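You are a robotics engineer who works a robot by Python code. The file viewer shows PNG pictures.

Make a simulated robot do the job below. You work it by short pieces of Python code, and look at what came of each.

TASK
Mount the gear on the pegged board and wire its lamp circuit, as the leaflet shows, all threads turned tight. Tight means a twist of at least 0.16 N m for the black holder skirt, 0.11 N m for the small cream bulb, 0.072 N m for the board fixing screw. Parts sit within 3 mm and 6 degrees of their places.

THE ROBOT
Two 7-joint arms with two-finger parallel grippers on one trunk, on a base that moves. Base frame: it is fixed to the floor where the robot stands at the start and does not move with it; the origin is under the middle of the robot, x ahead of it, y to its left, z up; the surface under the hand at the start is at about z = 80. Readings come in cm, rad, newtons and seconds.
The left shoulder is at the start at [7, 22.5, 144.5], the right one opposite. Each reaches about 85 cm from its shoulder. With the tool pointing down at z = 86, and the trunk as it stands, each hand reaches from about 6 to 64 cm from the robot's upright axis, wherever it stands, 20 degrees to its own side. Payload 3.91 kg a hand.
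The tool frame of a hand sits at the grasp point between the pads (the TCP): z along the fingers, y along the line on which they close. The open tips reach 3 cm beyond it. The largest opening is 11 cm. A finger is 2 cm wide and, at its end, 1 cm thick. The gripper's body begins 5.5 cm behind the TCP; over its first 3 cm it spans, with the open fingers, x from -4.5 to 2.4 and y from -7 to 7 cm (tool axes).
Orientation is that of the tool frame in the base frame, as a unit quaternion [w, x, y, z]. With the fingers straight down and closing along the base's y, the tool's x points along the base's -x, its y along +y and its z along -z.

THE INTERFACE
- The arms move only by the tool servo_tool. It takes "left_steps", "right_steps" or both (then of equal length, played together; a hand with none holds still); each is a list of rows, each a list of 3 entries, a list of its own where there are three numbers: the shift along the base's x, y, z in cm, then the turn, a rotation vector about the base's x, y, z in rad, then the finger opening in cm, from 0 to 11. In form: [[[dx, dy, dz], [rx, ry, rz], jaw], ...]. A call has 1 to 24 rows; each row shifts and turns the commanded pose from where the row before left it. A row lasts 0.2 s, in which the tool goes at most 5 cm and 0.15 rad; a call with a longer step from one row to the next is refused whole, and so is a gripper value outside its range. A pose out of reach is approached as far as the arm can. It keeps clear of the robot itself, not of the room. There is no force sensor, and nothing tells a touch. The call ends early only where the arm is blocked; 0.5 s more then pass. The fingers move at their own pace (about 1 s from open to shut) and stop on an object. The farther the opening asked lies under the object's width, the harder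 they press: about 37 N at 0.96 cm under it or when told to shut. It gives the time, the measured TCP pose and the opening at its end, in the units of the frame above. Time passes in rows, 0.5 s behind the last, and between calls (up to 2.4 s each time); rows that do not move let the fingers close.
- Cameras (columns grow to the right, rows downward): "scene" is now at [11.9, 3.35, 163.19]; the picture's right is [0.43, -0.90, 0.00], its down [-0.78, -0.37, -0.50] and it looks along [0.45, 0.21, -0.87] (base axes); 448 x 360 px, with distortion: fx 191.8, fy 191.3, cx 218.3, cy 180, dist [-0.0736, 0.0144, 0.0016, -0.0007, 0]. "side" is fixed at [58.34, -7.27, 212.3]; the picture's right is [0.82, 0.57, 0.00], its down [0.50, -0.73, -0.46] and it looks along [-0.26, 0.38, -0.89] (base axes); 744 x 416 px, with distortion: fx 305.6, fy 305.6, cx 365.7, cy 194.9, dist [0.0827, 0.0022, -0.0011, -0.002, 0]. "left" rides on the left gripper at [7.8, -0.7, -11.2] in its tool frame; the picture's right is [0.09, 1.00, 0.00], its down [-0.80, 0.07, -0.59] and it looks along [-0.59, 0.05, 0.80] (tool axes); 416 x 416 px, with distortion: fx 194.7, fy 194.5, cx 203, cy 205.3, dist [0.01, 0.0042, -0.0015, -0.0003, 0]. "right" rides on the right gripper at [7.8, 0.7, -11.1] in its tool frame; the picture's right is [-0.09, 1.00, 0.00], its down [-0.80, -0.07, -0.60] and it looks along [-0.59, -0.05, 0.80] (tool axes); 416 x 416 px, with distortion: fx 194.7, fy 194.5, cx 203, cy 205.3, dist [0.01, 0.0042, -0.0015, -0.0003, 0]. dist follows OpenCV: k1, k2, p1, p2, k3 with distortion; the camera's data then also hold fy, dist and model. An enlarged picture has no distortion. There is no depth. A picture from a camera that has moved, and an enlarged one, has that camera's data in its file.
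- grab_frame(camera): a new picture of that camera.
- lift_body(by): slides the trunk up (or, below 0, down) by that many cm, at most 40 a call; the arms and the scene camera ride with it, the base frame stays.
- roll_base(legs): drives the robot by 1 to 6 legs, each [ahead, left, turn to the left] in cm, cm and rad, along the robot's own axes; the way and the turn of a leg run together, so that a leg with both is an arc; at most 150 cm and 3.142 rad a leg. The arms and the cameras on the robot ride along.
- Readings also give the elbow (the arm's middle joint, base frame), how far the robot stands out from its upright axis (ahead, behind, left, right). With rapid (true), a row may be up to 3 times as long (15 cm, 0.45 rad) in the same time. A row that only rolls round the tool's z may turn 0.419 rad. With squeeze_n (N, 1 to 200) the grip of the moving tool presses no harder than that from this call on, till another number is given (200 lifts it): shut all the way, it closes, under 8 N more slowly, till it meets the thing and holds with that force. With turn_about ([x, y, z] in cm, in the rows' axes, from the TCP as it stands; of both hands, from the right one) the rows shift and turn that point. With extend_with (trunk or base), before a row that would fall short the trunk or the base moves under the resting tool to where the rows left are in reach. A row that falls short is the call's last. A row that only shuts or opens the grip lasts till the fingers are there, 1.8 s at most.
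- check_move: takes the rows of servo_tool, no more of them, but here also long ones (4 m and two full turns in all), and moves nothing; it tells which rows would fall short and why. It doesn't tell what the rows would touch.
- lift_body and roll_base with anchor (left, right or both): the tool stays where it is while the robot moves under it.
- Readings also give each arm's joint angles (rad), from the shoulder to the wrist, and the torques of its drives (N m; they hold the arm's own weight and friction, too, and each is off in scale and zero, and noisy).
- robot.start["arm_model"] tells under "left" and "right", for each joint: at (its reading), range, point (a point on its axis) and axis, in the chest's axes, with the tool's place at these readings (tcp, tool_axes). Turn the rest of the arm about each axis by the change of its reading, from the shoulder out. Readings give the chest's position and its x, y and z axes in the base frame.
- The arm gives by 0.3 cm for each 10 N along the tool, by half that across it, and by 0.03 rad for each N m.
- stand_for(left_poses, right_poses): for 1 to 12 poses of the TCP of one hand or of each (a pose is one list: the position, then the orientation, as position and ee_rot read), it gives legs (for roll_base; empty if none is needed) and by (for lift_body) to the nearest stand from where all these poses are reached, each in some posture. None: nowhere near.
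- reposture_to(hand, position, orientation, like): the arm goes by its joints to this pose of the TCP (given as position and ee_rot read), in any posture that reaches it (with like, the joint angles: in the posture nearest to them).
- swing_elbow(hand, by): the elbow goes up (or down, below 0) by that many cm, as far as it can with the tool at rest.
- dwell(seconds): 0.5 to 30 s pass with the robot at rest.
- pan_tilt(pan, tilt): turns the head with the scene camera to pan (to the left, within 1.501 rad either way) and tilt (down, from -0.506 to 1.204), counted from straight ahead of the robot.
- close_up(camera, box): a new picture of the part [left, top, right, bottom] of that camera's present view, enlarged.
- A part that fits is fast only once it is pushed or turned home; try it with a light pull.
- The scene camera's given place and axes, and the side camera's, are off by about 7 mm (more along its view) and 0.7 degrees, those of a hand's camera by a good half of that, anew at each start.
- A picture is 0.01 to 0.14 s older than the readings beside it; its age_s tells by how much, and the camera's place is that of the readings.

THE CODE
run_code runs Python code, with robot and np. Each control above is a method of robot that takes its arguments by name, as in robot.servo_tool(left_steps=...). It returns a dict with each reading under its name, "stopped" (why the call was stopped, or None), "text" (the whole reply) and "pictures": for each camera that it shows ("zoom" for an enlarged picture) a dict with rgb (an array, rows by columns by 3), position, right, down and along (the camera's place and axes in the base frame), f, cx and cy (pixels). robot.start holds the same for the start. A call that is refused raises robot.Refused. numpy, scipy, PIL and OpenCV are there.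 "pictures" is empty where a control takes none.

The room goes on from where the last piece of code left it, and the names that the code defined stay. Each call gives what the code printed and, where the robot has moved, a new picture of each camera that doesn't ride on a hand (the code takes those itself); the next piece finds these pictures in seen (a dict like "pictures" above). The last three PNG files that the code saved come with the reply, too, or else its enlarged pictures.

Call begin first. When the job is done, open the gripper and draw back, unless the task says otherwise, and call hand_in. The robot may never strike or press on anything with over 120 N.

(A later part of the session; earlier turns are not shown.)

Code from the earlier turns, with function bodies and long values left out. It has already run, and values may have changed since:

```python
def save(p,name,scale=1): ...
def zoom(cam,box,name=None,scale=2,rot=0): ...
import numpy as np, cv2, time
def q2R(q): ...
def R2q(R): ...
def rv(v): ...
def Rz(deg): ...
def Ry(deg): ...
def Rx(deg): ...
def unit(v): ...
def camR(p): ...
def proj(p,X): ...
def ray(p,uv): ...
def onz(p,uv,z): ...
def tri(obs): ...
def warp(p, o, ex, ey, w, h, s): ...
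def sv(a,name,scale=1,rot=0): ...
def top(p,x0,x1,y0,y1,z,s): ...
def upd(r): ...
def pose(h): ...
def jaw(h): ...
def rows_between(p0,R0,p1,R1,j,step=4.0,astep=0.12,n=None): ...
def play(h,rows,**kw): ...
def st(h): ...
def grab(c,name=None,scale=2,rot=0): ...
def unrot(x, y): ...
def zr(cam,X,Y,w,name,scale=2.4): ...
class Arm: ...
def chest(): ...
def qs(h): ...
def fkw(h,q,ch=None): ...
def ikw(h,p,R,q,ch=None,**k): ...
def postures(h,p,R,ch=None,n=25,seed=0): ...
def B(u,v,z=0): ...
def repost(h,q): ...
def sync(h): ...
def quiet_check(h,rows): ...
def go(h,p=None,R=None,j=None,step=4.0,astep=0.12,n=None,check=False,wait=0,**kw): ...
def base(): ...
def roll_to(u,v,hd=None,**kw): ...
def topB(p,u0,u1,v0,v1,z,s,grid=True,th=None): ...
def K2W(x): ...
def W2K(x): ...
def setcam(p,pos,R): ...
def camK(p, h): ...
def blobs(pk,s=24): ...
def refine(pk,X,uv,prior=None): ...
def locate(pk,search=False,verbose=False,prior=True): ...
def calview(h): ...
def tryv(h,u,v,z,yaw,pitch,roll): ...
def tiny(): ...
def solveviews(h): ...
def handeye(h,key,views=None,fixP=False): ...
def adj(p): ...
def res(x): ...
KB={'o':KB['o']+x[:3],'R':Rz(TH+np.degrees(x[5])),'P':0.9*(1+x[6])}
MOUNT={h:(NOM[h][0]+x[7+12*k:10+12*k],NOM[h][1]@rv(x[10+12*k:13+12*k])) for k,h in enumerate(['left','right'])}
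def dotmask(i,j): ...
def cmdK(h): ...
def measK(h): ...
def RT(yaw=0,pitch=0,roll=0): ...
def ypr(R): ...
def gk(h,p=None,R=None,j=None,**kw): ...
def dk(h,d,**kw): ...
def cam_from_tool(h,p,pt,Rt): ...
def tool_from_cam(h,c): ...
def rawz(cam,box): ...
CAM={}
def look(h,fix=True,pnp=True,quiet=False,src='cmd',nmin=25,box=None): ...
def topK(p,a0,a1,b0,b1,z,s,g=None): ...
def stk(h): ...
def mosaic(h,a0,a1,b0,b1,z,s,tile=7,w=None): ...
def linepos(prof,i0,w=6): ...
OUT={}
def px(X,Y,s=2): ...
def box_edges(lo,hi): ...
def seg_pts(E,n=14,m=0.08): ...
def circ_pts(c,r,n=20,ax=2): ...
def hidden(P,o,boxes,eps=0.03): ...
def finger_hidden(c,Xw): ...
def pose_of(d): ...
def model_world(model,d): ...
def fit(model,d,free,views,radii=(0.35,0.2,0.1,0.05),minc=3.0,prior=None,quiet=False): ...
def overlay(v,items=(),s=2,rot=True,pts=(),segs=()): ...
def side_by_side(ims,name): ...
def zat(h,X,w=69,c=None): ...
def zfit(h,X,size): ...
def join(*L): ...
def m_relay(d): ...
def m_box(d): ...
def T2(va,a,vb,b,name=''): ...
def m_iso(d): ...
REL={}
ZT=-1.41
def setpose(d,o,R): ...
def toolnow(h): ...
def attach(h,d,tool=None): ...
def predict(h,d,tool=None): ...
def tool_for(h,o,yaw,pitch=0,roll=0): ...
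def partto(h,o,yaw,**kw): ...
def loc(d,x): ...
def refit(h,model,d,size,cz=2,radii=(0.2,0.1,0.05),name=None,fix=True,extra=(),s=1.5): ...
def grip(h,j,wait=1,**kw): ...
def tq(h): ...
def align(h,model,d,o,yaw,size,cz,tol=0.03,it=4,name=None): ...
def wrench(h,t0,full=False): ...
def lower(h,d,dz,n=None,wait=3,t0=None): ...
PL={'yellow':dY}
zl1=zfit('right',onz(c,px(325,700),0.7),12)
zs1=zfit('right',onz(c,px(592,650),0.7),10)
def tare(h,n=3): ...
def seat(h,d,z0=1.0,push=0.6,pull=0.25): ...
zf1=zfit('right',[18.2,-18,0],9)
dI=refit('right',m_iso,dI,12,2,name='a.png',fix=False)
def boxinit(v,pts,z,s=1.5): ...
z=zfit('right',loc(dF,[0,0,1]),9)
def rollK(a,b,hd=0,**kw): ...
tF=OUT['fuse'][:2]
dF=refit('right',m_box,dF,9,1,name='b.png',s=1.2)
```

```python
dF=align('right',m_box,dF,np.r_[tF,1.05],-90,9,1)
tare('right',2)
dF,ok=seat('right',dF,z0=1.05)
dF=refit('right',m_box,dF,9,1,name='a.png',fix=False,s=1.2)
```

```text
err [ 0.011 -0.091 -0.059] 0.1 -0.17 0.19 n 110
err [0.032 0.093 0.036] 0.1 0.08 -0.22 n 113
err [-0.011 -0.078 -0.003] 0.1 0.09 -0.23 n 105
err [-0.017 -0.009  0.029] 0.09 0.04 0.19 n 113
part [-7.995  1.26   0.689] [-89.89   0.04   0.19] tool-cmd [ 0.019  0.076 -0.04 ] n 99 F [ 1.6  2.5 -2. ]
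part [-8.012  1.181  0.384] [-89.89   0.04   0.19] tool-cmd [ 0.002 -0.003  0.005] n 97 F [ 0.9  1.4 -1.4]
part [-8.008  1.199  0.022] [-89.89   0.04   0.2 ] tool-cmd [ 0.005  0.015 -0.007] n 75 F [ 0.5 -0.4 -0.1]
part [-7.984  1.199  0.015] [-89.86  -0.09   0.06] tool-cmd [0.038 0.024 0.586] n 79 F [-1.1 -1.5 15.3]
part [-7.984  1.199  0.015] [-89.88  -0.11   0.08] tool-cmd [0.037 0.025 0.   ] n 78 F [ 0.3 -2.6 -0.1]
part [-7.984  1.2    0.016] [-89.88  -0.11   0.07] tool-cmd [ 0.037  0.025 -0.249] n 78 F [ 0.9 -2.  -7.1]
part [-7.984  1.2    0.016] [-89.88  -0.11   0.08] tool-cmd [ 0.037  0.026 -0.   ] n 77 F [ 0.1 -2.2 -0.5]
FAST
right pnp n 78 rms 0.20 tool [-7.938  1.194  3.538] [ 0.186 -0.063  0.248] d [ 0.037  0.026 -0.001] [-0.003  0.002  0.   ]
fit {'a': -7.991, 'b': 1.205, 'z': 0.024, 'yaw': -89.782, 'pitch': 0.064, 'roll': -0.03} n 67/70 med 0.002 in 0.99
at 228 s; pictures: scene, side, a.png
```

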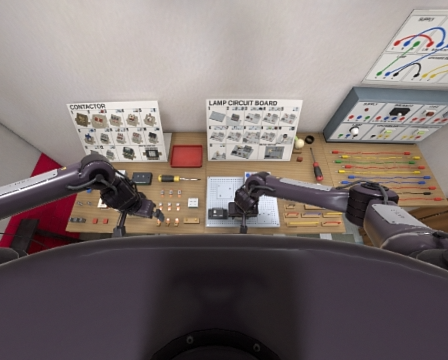

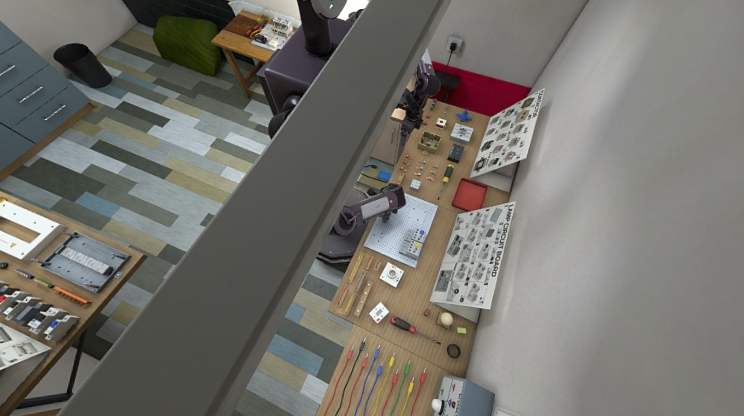

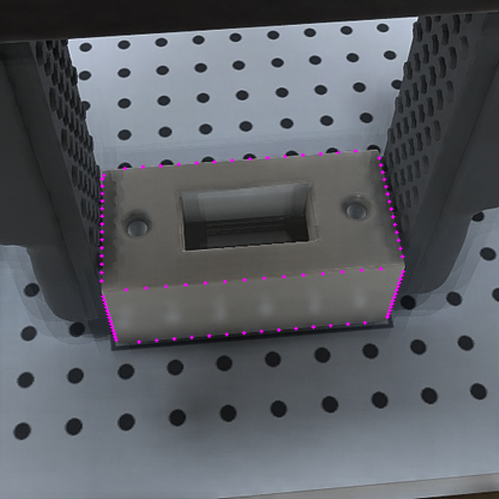

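```python
PL['fuse']=dF
grip('right',6.0,1); dk('right',[0,0,6],step=2); gk('right',[-7,-10,16],30)
dL=boxinit(zl1,[(196,124),(481,128),(462,514),(113,506)],0.72); dL.update(L=7.57,W=7.57,h=2.13)
dL['yaw']+=270   # local -x is the blue side
dL=fit(m_box,dL,['a','b','yaw'],[zl1])
dS=boxinit(zs1,[(803-628,122),(1112-628,227),(1110-628,506),(764-628,375)],0.72); dS.update(L=4.88,W=6.28,h=2.13); dS['yaw']+=270
dS=fit(m_box,dS,['a','b','yaw'],[zs1])
rollK(-34,-4)
gk('right',[dL['a'],dL['b'],14],90,8.8,check=True); gk('right',[dL['a'],dL['b'],10],dL['yaw'],check=True,wait=3); c=look('right'); stk('right')
z=zfit('right',loc(dL,[0,0,1]),12); dL=fit(m_box,dL,['a','b','yaw'],[z],radii=(0.3,0.2,0.1,0.05)); zl2=z
sv(overlay(z,[(m_box,dL)],1.5),'a.png'); sv(c,'b.png',1.5,180)
```

```text
right jaw 6.04
[  3.99  -22.783   0.72 ] 7.597512446084411 7.564553649761704
fit {'a': 3.996, 'b': -22.761, 'yaw': 173.938} n 89/100 med 0.011 in 0.84
[  4.797 -38.482   0.72 ] 6.262112397344988 4.829873550316866
fit {'a': 4.821, 'b': -38.473, 'yaw': 155.695} n 122/126 med 0.013 in 0.92
base K [-34.711  -4.426] 0.23
right pnp n 161 rms 0.16 tool [  4.007 -22.901  10.014] [174.1    -0.164   0.157] d [ 0.011 -0.14   0.014] [-0.002  0.003  0.003]
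right t 240.9 meas [  3.918 -23.003   9.997] [174.272  -0.239   0.219] cmd [  4.007 -22.901  10.014] jaw 8.84 q [ 1.12  0.72 -1.91  1.64 -0.95 -0.37 -0.6 ]
fit {'a': 3.991, 'b': -22.763, 'yaw': 173.944} n 99/99 med 0.008 in 0.99
at 241 s; pictures: scene, side, a.png, b.png
```

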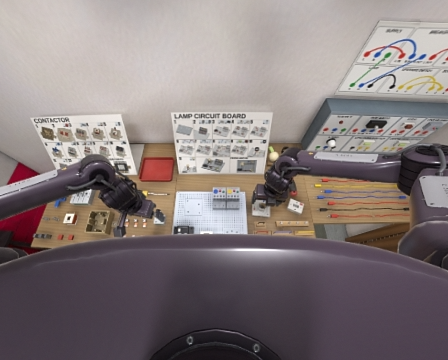

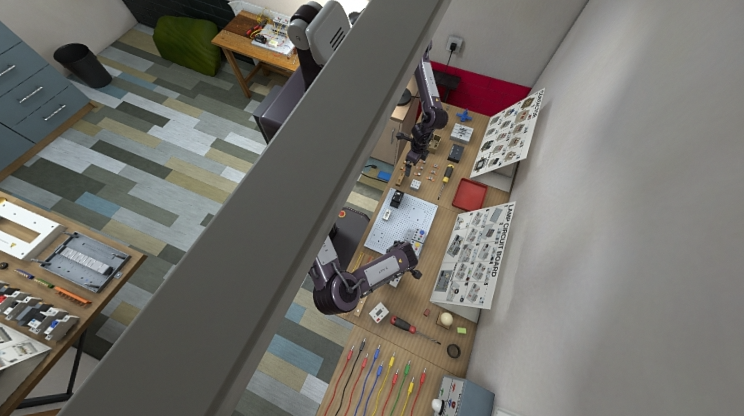

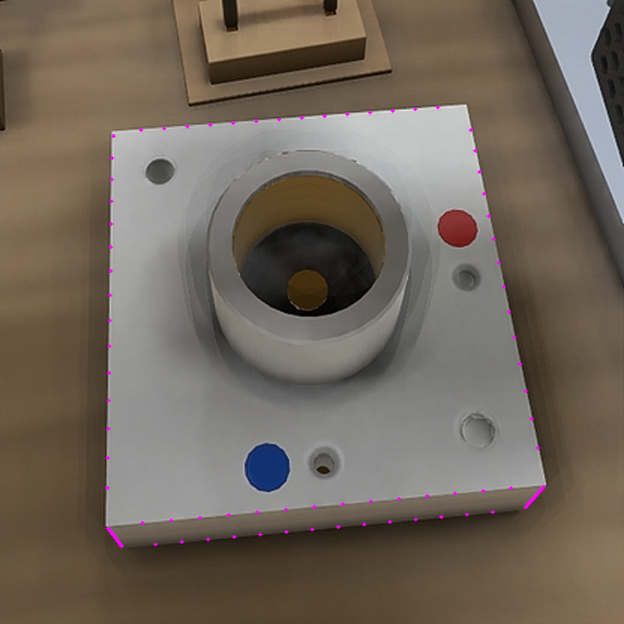

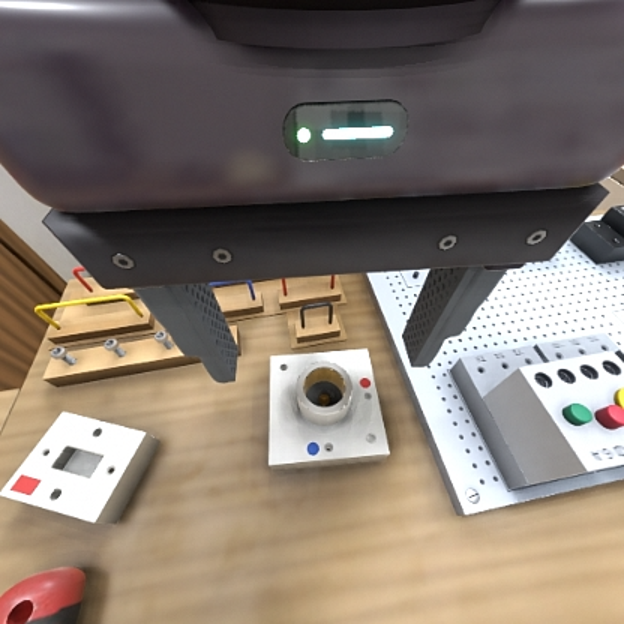

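```python
gk('right',[dL['a'],dL['b'],2.15],dL['yaw'],step=2,wait=3,check=True); look('right'); stk('right')
attach('right',dL)
grip('right',0,2,squeeze_n=37)
dk('right',[0,0,4],step=1,wait=1); dk('right',[0,0,8],wait=2)
dL=refit('right',m_box,dL,12,1,radii=(0.25,0.15,0.1,0.05)); print(REL['right'][0],ypr(REL['right'][1])); stk('right')
gk('right',[0,-20,14.5],90); gk('right',[0,-18,14.5],0)
rollK(-35,17)
tL=OUT['lamp'][:2]
partto('right',[tL[0],tL[1],8],0,check=True); partto('right',[tL[0],tL[1],3],0,check=True,wait=2); stk('right')
dL=refit('right',m_box,dL,12,1,name='b.png',s=1.2)
```

```text
right pnp n 42 rms 0.27 tool [  3.905 -22.721   2.156] [174.039  -0.225   0.19 ] d [-0.087  0.042  0.006] [-0.003  0.004  0.002]
right t 242.4 meas [  3.963 -22.767   2.167] [174.157  -0.239   0.219] cmd [  3.905 -22.721   2.156] jaw 8.84 q [ 1.    0.58 -1.97  1.38 -0.77 -0.33 -0.71]
right jaw 7.57
right pnp n 201 rms 0.17 tool [  4.055 -22.79   14.199] [174.016  -0.033   0.213] d [ 0.15  -0.069  0.044] [-0.001 -0.003 -0.   ]
fit {'a': 4.125, 'b': -22.801, 'z': 10.691, 'yaw': 173.962, 'pitch': -0.12, 'roll': -0.11} n 69/74 med 0.009 in 1.00
[ 0.072 -0.009  3.509] [ 0.054 -0.087  0.323]
right t 246.3 meas [  4.03  -22.79   14.247] [174.043  -0.119   0.11 ] cmd [  4.055 -22.79   14.199] jaw 7.57 q [ 1.2   0.77 -1.89  1.76 -1.05 -0.37 -0.52]
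base K [-34.498  16.971] 0.17
right t 257.5 meas [4.776 7.514 6.687] [0.012 0.185 0.478] cmd [4.56  7.563 6.508] jaw 7.57 q [ 0.78  0.47 -1.48  1.38 -1.09 -0.6   2.3 ]
right pnp n 166 rms 0.20 tool [4.721 7.478 6.657] [0.02  0.154 0.347] d [ 0.161 -0.085  0.148] [ 0.     0.001 -0.001]
fit {'a': 4.631, 'b': 7.493, 'z': 3.165, 'yaw': -0.075, 'pitch': 0.015, 'roll': 0.226} n 72/74 med 0.006 in 1.00
at 258 s; pictures: scene, side, b.png
```

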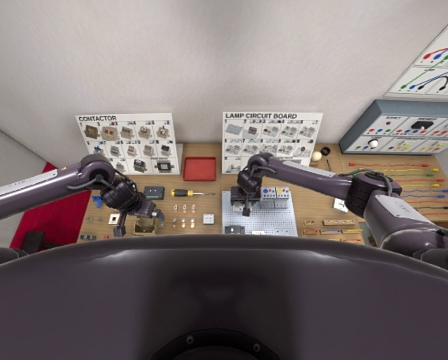

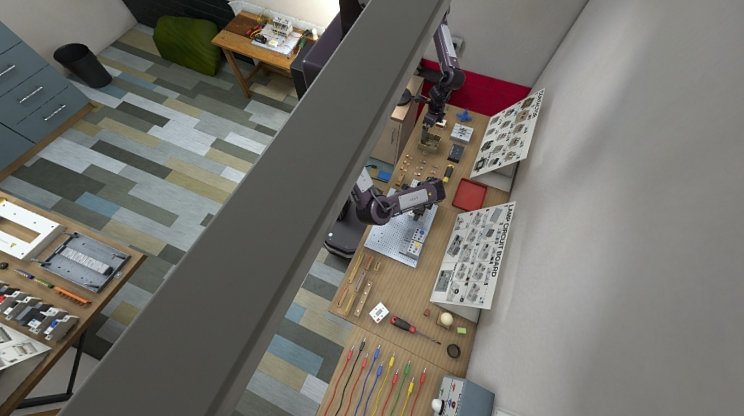

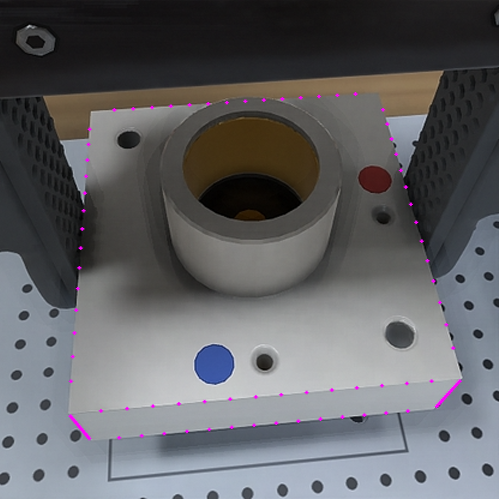

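```python
dL=align('right',m_box,dL,np.r_[tL,1.05],0,12,1)
tare('right',2)
dL,ok=seat('right',dL,z0=1.05)
dL=refit('right',m_box,dL,12,1,name='a.png',fix=False,s=1.2)
```

```text
err [-0.038  0.065 -0.025] -0.07 -0.03 0.25 n 194
err [-0.057 -0.068 -0.024] -0.08 0.05 -0.31 n 148
err [0.053 0.049 0.015] 0.26 -0.2 -0.05 n 146
err [-0.02   0.039 -0.052] -0.24 -0.17 -0.08 n 146
part [4.466 7.563 0.758] [-0.22 -0.14 -0.1 ] tool-cmd [ 0.005 -0.048  0.11 ] n 146 F [ 1.1  1.  -0.7]
part [4.478 7.562 0.332] [-0.21 -0.15 -0.09] tool-cmd [ 0.017 -0.049  0.034] n 147 F [ 0.3 -0.6  0.4]
part [4.484 7.561 0.031] [-0.21 -0.09 -0.04] tool-cmd [ 0.027 -0.053  0.082] n 146 F [-1.  -1.   3.4]
part [4.521 7.617 0.023] [-0.02 -0.07 -0.08] tool-cmd [0.065 0.005 0.675] n 142 F [-3.5 -4.5 18.7]
part [4.493 7.56  0.053] [-0.15 -0.   -0.08] tool-cmd [ 0.04  -0.052  0.03 ] n 143 F [ 1.1  0.5 -0.1]
part [4.467 7.559 0.26 ] [-0.13 -0.02 -0.03] tool-cmd [ 0.013 -0.055 -0.013] n 146 F [-1.3 -1.4  1.9]
part [4.481 7.559 0.036] [-0.13 -0.01 -0.06] tool-cmd [ 0.028 -0.054  0.013] n 145 F [ 2.7  2.3 -1.6]
NOT FAST
right pnp n 145 rms 0.22 tool [4.569 7.56  3.528] [-0.04   0.127  0.062] d [ 0.028 -0.054  0.014] [0.    0.003 0.002]
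fit {'a': 4.485, 'b': 7.56, 'z': 0.047, 'yaw': -0.078, 'pitch': -0.112, 'roll': -0.016} n 71/74 med 0.005 in 1.00
at 271 s; pictures: scene, side, a.png
```

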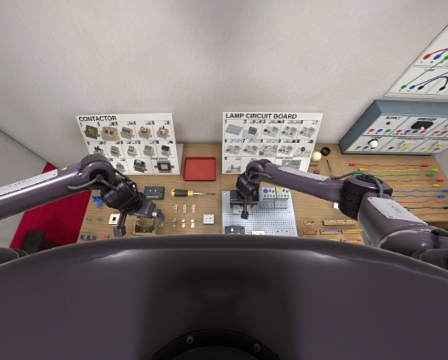

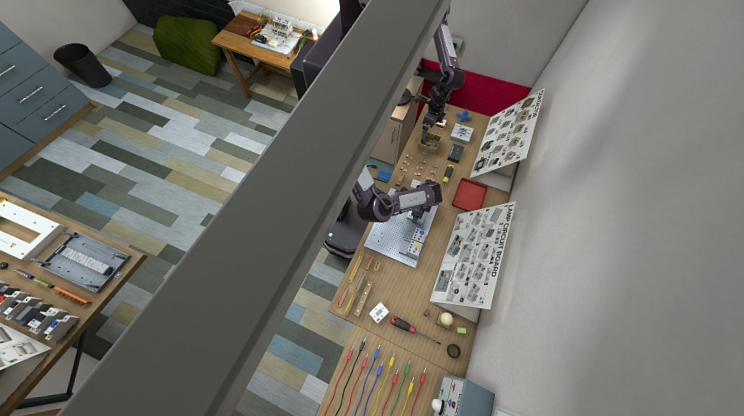

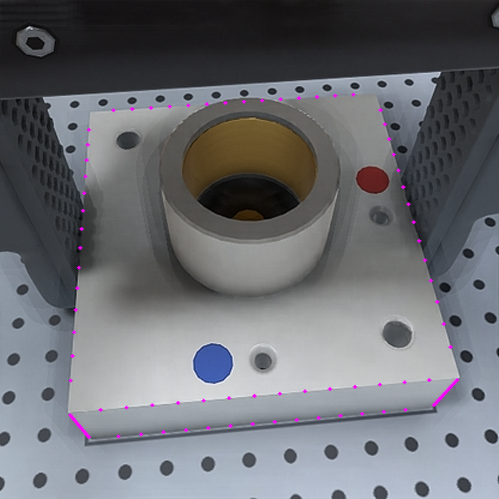

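```python
for dz in (0.5,0.5,-1.0,-0.25,0.3): dL=lower('right',dL,dz)
dL=refit('right',m_box,dL,12,1,fix=False); tiny()
```

```text
part [4.525 7.598 0.033] [ 0.02 -0.17  0.03] tool-cmd [ 0.065 -0.019  0.5  ] n 142 F [-3.5 -2.4 13.9]
part [4.528 7.618 0.018] [ 0.02 -0.21 -0.12] tool-cmd [0.065 0.011 0.984] n 140 F [-4.3 -4.6 26.6]
part [4.482 7.56  0.048] [-0.1  -0.08 -0.04] tool-cmd [ 0.028 -0.053  0.015] n 145 F [-0.9 -0.9  0.6]
part [4.479 7.559 0.274] [-0.09 -0.12 -0.03] tool-cmd [ 0.022 -0.054 -0.009] n 146 F [-0.6 -0.8  1.6]
part [4.482 7.558 0.026] [-0.08 -0.14 -0.05] tool-cmd [ 0.023 -0.054  0.043] n 145 F [ 1.1  0.6 -0.5]
right pnp n 145 rms 0.22 tool [4.564 7.561 3.507] [-0.04   0.096  0.031] d [ 0.023 -0.054  0.043] [-0.     0.002  0.002]
fit {'a': 4.481, 'b': 7.559, 'z': 0.044, 'yaw': -0.098, 'pitch': -0.121, 'roll': 0.046} n 74/74 med 0.006 in 0.84
at 278 s; pictures: scene, side, t.png
```

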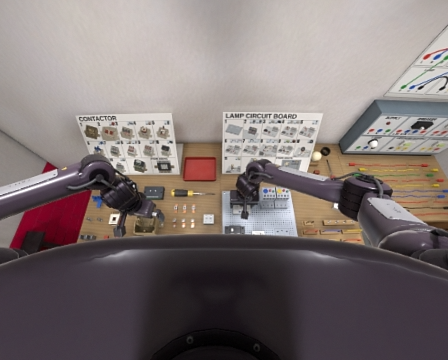

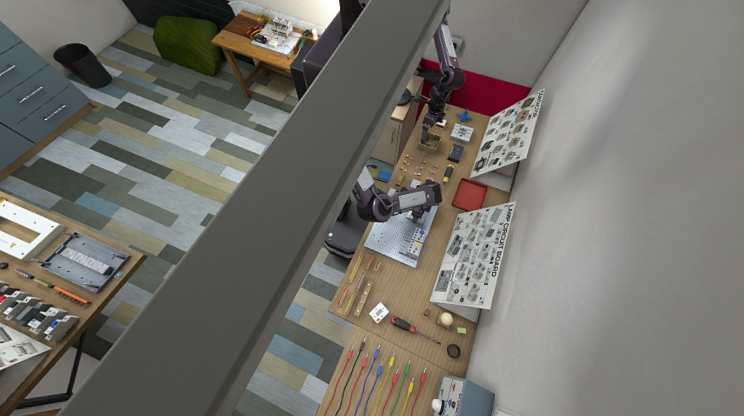

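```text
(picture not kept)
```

```python
PL['lamp']=dL
grip('right',8.8,1); dk('right',[0,0,6],step=2,wait=2); look('right')
z=zfit('right',loc(dL,[0,0,1]),12); dL=fit(m_box,dL,['a','b','z','yaw'],[z],radii=(0.2,0.1,0.05)); zl3=z
gk('right',[0,3,15],30)
rollK(-35,-14)
gk('right',[dS['a'],dS['b'],14],90,7.6,check=True); gk('right',[dS['a'],dS['b'],9],dS['yaw'],check=True,wait=3); c=look('right'); stk('right')
sync('right'); c=look('right')
z=zfit('right',loc(dS,[0,0,1]),11); dS=fit(m_box,dS,['a','b','yaw'],[z],radii=(0.25,0.15,0.1,0.05)); zs2=z
sv(overlay(z,[(m_box,dS)],1.3),'a.png'); sv(c,'b.png',1.5,180)
```

```text
right jaw 8.78
right pnp n 270 rms 0.16 tool [4.558 7.56  9.381] [-0.033  0.135  0.047] d [ 0.017 -0.054 -0.083] [0.    0.003 0.002]
fit {'a': 4.482, 'b': 7.564, 'z': 0.037, 'yaw': -0.06} n 98/99 med 0.005 in 0.92
base K [-34.789 -14.041] -0.29
right no pnp
right t 290.5 meas [  4.874 -38.576   9.057] [155.561  -0.341   0.041] cmd [  4.821 -38.473   9.   ] jaw 7.55 q [ 1.11  0.83 -1.89  1.58 -0.9  -0.31 -0.45]
right no pnp
fit {'a': 4.892, 'b': -38.588, 'yaw': 155.928} n 98/100 med 0.013 in 0.97
at 291 s; pictures: scene, side, a.png, b.png
```

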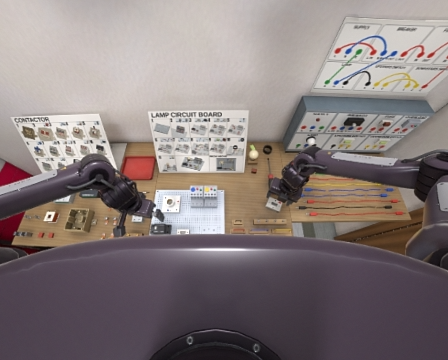

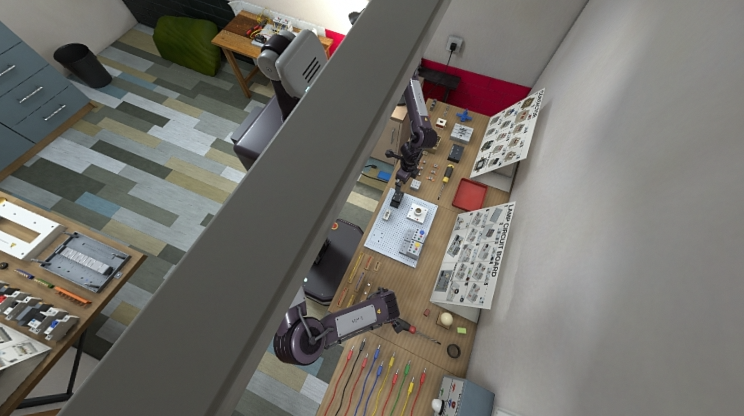

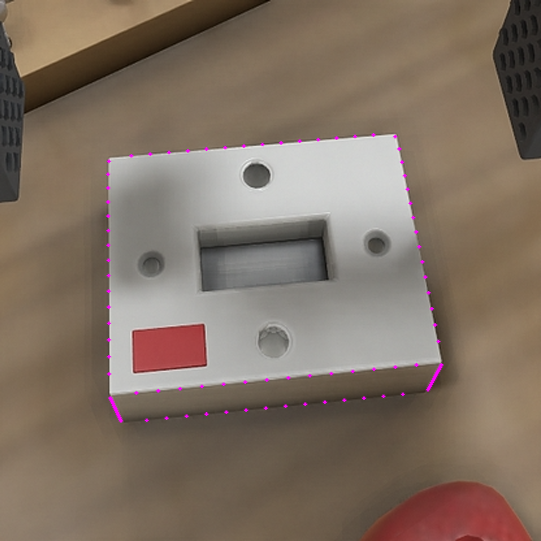

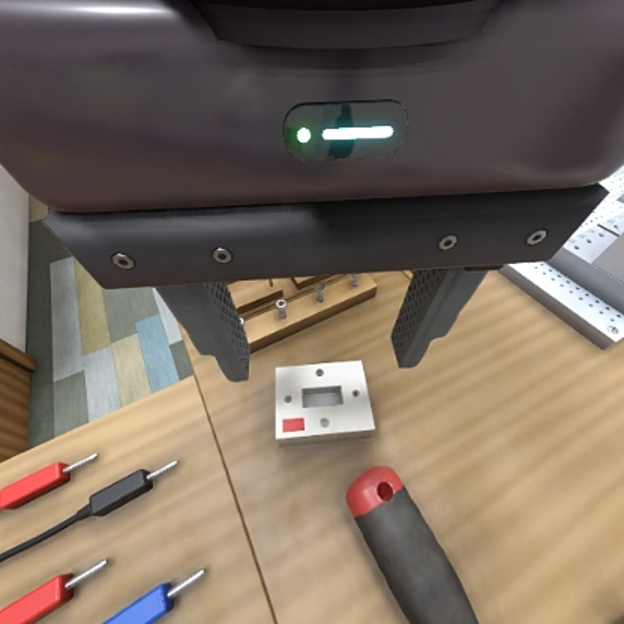

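```python
gk('right',[dS['a'],dS['b'],2.15],dS['yaw'],step=2,wait=3,check=True); look('right',pnp=False); stk('right')
attach('right',dS)
grip('right',0,2,squeeze_n=37)
dk('right',[0,0,4],step=1,wait=1); dk('right',[0,0,7],wait=2)
dS=refit('right',m_box,dS,11,1,radii=(0.25,0.15,0.1,0.05)); print(REL['right'][0],ypr(REL['right'][1])); stk('right')
gk('right',[-2,-32,13.5],80); gk('right',[-4,-28,13.5],0)
rollK(-42,2)
tS=OUT['sw'][:2]
partto('right',[tS[0],tS[1],8],0,check=True); partto('right',[tS[0],tS[1],3],0,check=True,wait=2); stk('right')
dS=refit('right',m_box,dS,11,1,name='b.png',s=1.2)
```

```text
right t 292.3 meas [  4.873 -38.423   2.347] [156.016   0.315  -0.267] cmd [  4.892 -38.588   2.15 ] jaw 7.55 q [ 0.98  0.7  -1.92  1.35 -0.75 -0.28 -0.55]
right jaw 6.26
right no pnp
fit {'a': 4.929, 'b': -38.604, 'z': 9.434, 'yaw': 155.822, 'pitch': -0.402, 'roll': 0.078} n 85/85 med 0.005 in 0.99
[ 0.04  -0.     3.716] [ 0.106 -0.402 -0.078]
right t 296.1 meas [  4.902 -38.429  13.337] [156.016   0.342  -0.04 ] cmd [  4.892 -38.588  13.15 ] jaw 6.26 q [ 1.17  0.89 -1.85  1.7  -1.   -0.32 -0.4 ]
off right [-0.298  0.215  0.267] [-0.007  0.001  0.002]
base K [-42.644   1.868] -0.17
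right t 307.7 meas [-8.014 -9.423  6.687] [-0.103  0.125 -0.103] cmd [-7.92  -9.485  6.715] jaw 6.26 q [ 0.73  0.58 -1.51  1.56 -1.08 -0.66  2.36]
right pnp n 168 rms 0.16 tool [-7.985 -9.437  6.753] [-0.116  0.23  -0.068] d [-0.064  0.048  0.037] [ 0.    -0.003 -0.004]
fit {'a': -8.016, 'b': -9.447, 'z': 3.011, 'yaw': -0.144, 'pitch': -0.177, 'roll': 0.173} n 82/85 med 0.012 in 0.95
at 308 s; pictures: scene, side, b.png
```

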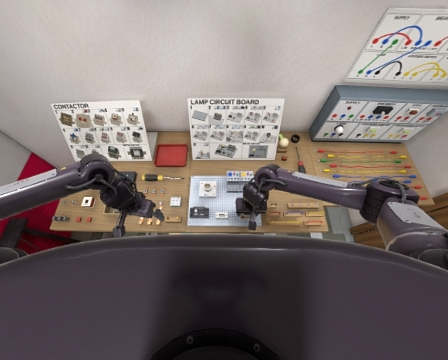

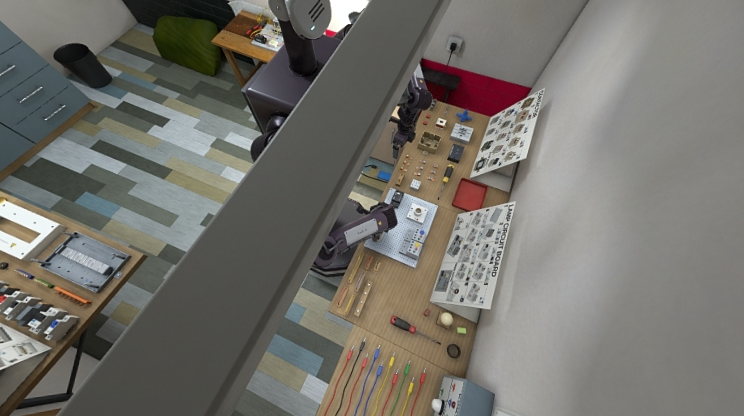

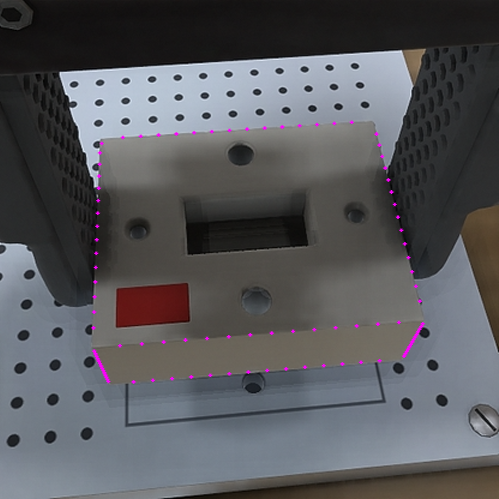

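```python
dS=align('right',m_box,dS,np.r_[tS,1.05],0,11,1,tol=0.04)
tare('right',2)
dS,ok=seat('right',dS,z0=1.05)
dS=refit('right',m_box,dS,11,1,name='a.png',fix=False,s=1.2)
```

```text
err [0.015 0.056 0.005] 0.18 0.3 0.09 n 142
err [0.023 0.004 0.044] 0.17 -0.13 0.03 n 142
part [-7.979 -9.547  0.717] [ 0.16 -0.11  0.04] tool-cmd [-0.014 -0.061 -0.027] n 123 F [-1.1 -1.1  1.2]
part [-7.993 -9.486  0.417] [ 0.18 -0.11  0.07] tool-cmd [-0.028 -0.002  0.024] n 127 F [-0.4  0.7  0.2]
part [-7.977 -9.489  0.063] [ 0.2  -0.11  0.04] tool-cmd [-0.012 -0.003  0.019] n 124 F [ 0.1  1.2 -0.7]
part [-7.953 -9.487 -0.026] [ 0.21 -0.07  0.19] tool-cmd [ 0.015 -0.011  0.531] n 123 F [-2.1 -0.8 13.1]
part [-7.956 -9.52   0.019] [ 0.19 -0.1   0.04] tool-cmd [ 0.01  -0.034  0.045] n 123 F [-0.5  0.4  0.8]
part [-7.933 -9.478  0.268] [ 0.16 -0.06  0.09] tool-cmd [0.035 0.005 0.044] n 128 F [-2.5 -0.6  0.7]
part [-7.938 -9.461 -0.011] [ 0.18 -0.11  0.02] tool-cmd [0.027 0.026 0.015] n 122 F [0.7 0.3 0.4]
NOT FAST
right pnp n 122 rms 0.25 tool [-7.902 -9.44   3.731] [ 0.208  0.3   -0.225] d [0.027 0.026 0.015] [-0.  0.  0.]
fit {'a': -7.963, 'b': -9.455, 'z': 0.018, 'yaw': 0.072, 'pitch': 0.158, 'roll': -0.118} n 79/85 med 0.005 in 0.99
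at 319 s; pictures: scene, side, a.png
```

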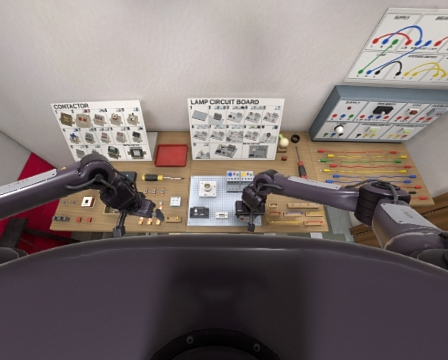

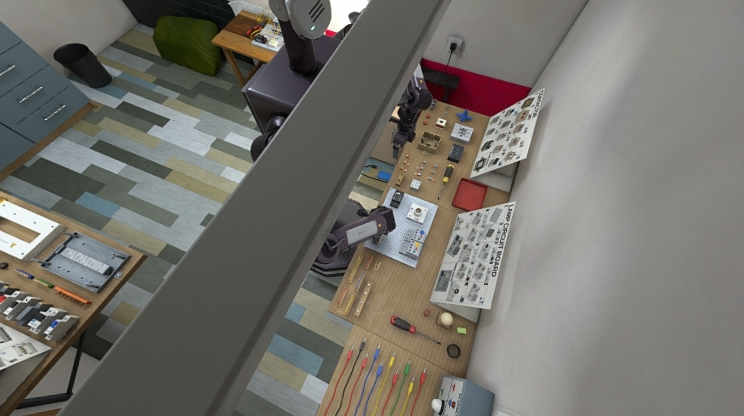

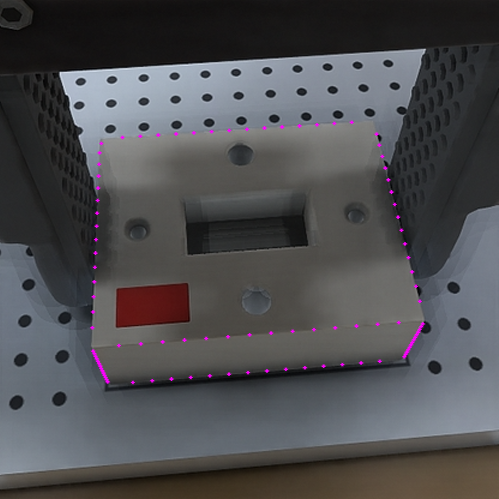

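```python
PL['sw']=dS
grip('right',7.8,1); dk('right',[0,0,6],step=2,wait=2); look('right')
z=zfit('right',loc(dS,[0,0,1]),10); dS=fit(m_box,dS,['a','b','z','yaw'],[z],radii=(0.2,0.1,0.05)); zs3=z
gk('right',[-6,-22,13],0,11,check=True,wait=3); c=look('right'); stk('right'); sv(c,'a.png',2,180); VW1=c
zr1=zfit('right',[-3.5,-33,1],10); zr2=zfit('right',[-3.5,-40.5,1],10)
side_by_side([overlay(zr1,[],1.5),overlay(zr2,[],1.5)],'b.png')
```

```text
right jaw 7.84
right pnp n 265 rms 0.14 tool [-7.882 -9.433  9.685] [ 0.181  0.299 -0.213] d [ 0.047  0.034 -0.031] [ 0.  0. -0.]
fit {'a': -7.962, 'b': -9.464, 'z': -0.006, 'yaw': 0.008} n 99/99 med 0.005 in 0.99
right pnp n 224 rms 0.18 tool [ -6.048 -22.083  13.094] [-0.108  0.011 -0.098] d [-0.048 -0.083  0.094] [-0.002  0.    -0.002]
right t 322.1 meas [ -5.973 -22.129  13.137] [-0.103  0.021 -0.228] cmd [ -6.048 -22.083  13.094] jaw 10.98 q [ 0.79  0.97 -1.42  1.79 -1.13 -0.51  2.24]
at 322 s; pictures: scene, side, a.png, b.png
```

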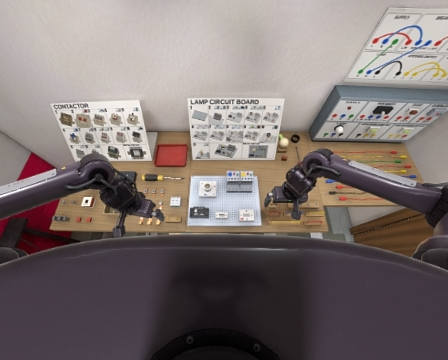

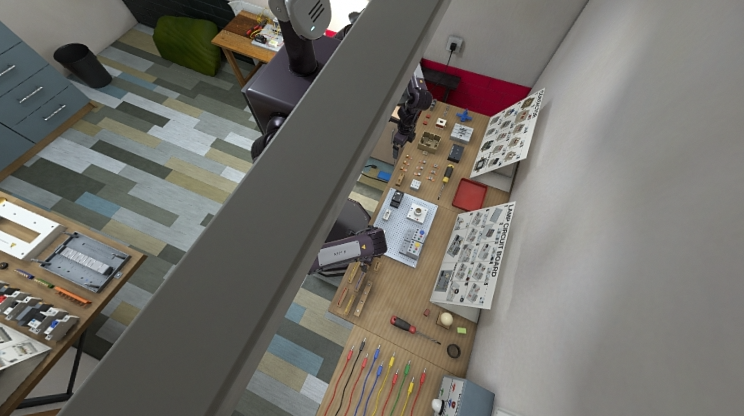

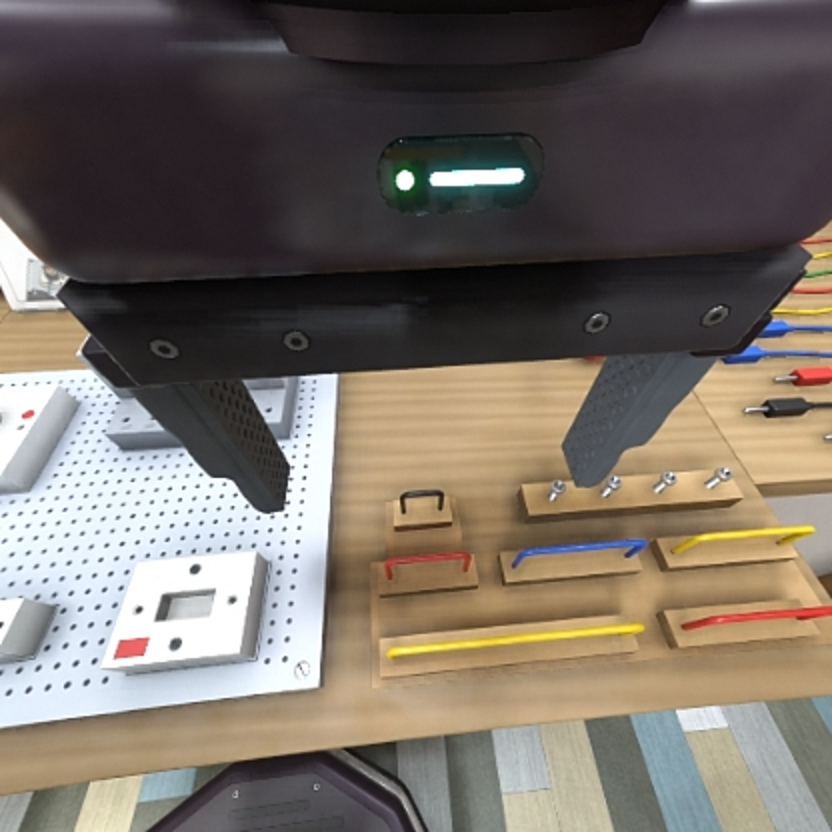

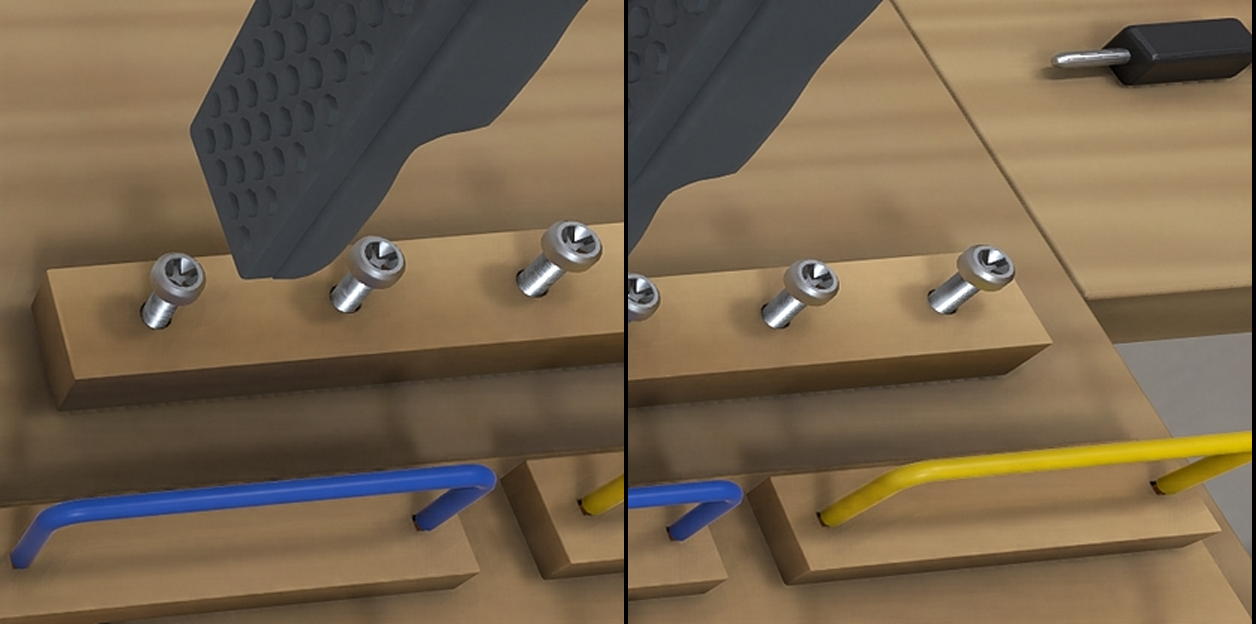

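```python
def toolview(h,X,w):
    t,Rm=MOUNT[h]; c=setcam(CAM[h],t,Rm); u,v=proj(c,X); u=min(max(u,w/2),416-w/2); v=min(max(v,w/2),416-w/2)
    return setcam(rawz(h,[u-w/2,v-w/2,u+w/2,v+w/2]),t,Rm)
fa=toolview('right',[0.5,6.2,1.8],69); fb=toolview('right',[0.5,-6.2,1.8],69); ja=jaw('right')
grip('right',1.0,2); jb=jaw('right')
fc=toolview('right',[0.5,0,1.8],75)
def fseg(j,sg): 
    y=sg*j/2; return [([1,y,3],[-1,y,3]),([1,y,3],[1,y,0]),([1,y,3],[1,y+sg,3]),([-1,y,3],[-1,y,0])]
side_by_side([overlay(fa,[],1.5,segs=fseg(ja,1)),overlay(fb,[],1.5,segs=fseg(ja,-1))],'a.png'); sv(overlay(fc,[],2,segs=fseg(jb,1)+fseg(jb,-1)),'b.png')
```

```text
right jaw 1.05
at 324 s; pictures: scene, side, a.png, b.png
```

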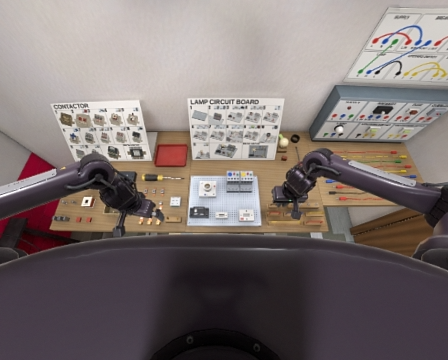

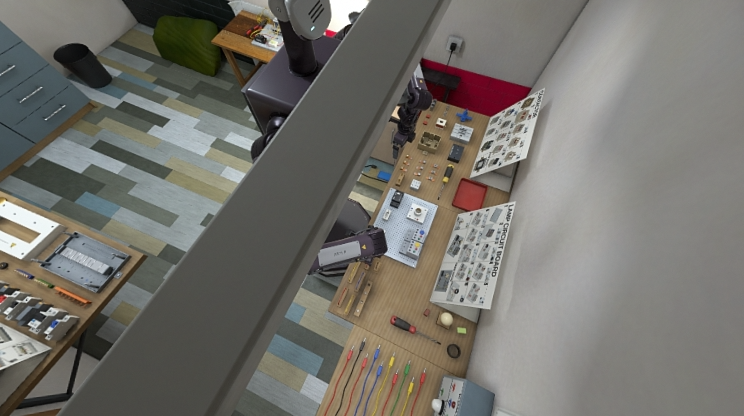

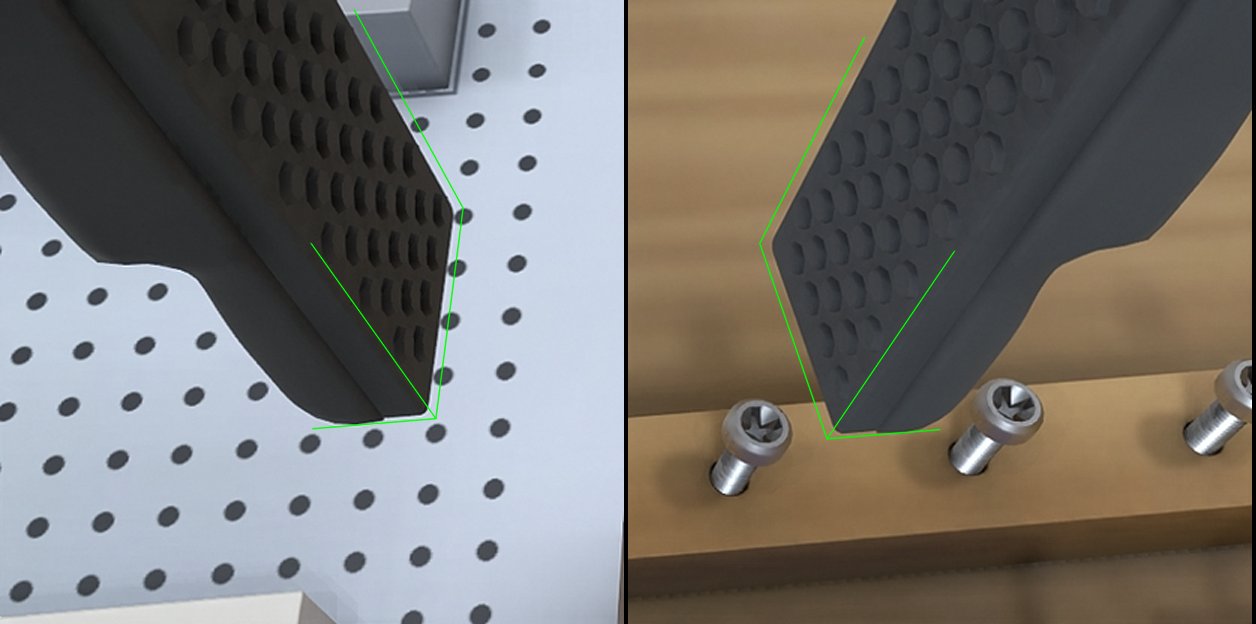

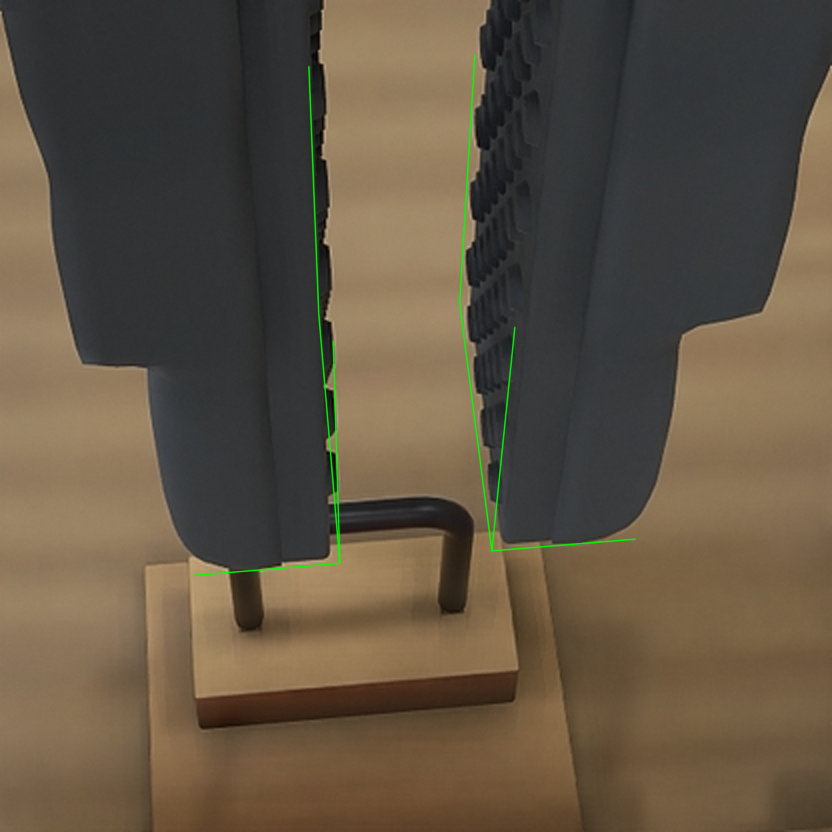

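```python
def shift(v,dy): return setcam(v,np.array(v['position'])+[0,dy,0],camR(v))
for n,a,c_ in [('tip in',(427,414),(329,559)),('step in',(197,273),(149,367)),('step out',(98,261),(82,362))]:
    print(n,tri([(shift(fa,-ja/2),px(*a,1.5)),(shift(fc,-jb/2),px(*c_,2))]))
def onplane(v,uv,n,d):
    r=ray(v,uv); o=np.array(v['position']); return o+r*(d-o@n)/(r@n)
for pt in [(172,520),(150,400),(50,180),(5,10)]: print(pt,onplane(shift(fc,-jb/2),px(*pt),np.array([1.,0,0]),1.15))
def m_sock(d):
    c=[d['x'],d['y'],d['hs']]; P,T=join(circ_pts(c,d['ro'],40),circ_pts(c,d['ri'],40)); return P,T,[]
def m_lamp(d):
    P,T,b=m_box(d); P2,T2,_=m_sock(d); return np.r_[P,P2],np.r_[T,T2],b
dL.update(x=0,y=0,hs=4.1,ro=1.75,ri=1.3)
d1=dict(dL); d1.update(a=3.991,b=-22.763,yaw=173.944,z=ZT,pitch=0,roll=0)
d1=fit(m_sock,d1,['x','y','hs','ro','ri'],[zl1,zl2],radii=(0.25,0.15,0.1,0.05))
for k in ['x','y','hs','ro','ri']: dL[k]=d1[k]
side_by_side([overlay(zl1,[(m_lamp,d1)],1.2),overlay(zl3,[(m_lamp,dL)],1.2)],'a.png')
grip('right',5,1)
gk('right',[-3,-37,9],0,check=True,wait=3); c=look('right'); stk('right')
zr3=zfit('right',[-3.5,-33,1],7); zr4=zfit('right',[-3.5,-40.5,1],7)
side_by_side([overlay(zr3,[],1.5),overlay(zr4,[],1.5)],'b.png')
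```

```text
tip in (array([0.966, 0.069, 2.99 ]), array([0.004, 0.004]))
step in (array([0.711, 1.103, 0.721]), array([0.041, 0.041]))
step out (array([1.002, 1.437, 0.022]), array([0., 0.]))
(172, 520) [1.15  1.064 1.829]
(150, 400) [1.15  1.073 0.259]
(50, 180) [ 1.15   1.375 -2.013]
(5, 10) [ 1.15   1.413 -3.34 ]
fit {'x': -0.012, 'y': 0.018, 'hs': 4.585, 'ro': 1.731, 'ri': 1.338} n 157/160 med 0.007 in 0.92
right jaw 5.03
right no pnp
right t 327.2 meas [ -2.931 -37.01    8.897] [-0.103 -0.228 -0.021] cmd [ -3. -37.   9.] jaw 5.03 q [ 0.76  1.1  -1.43  1.44 -0.93 -0.26  1.8 ]
at 327 s; pictures: scene, side, a.png, b.png
```

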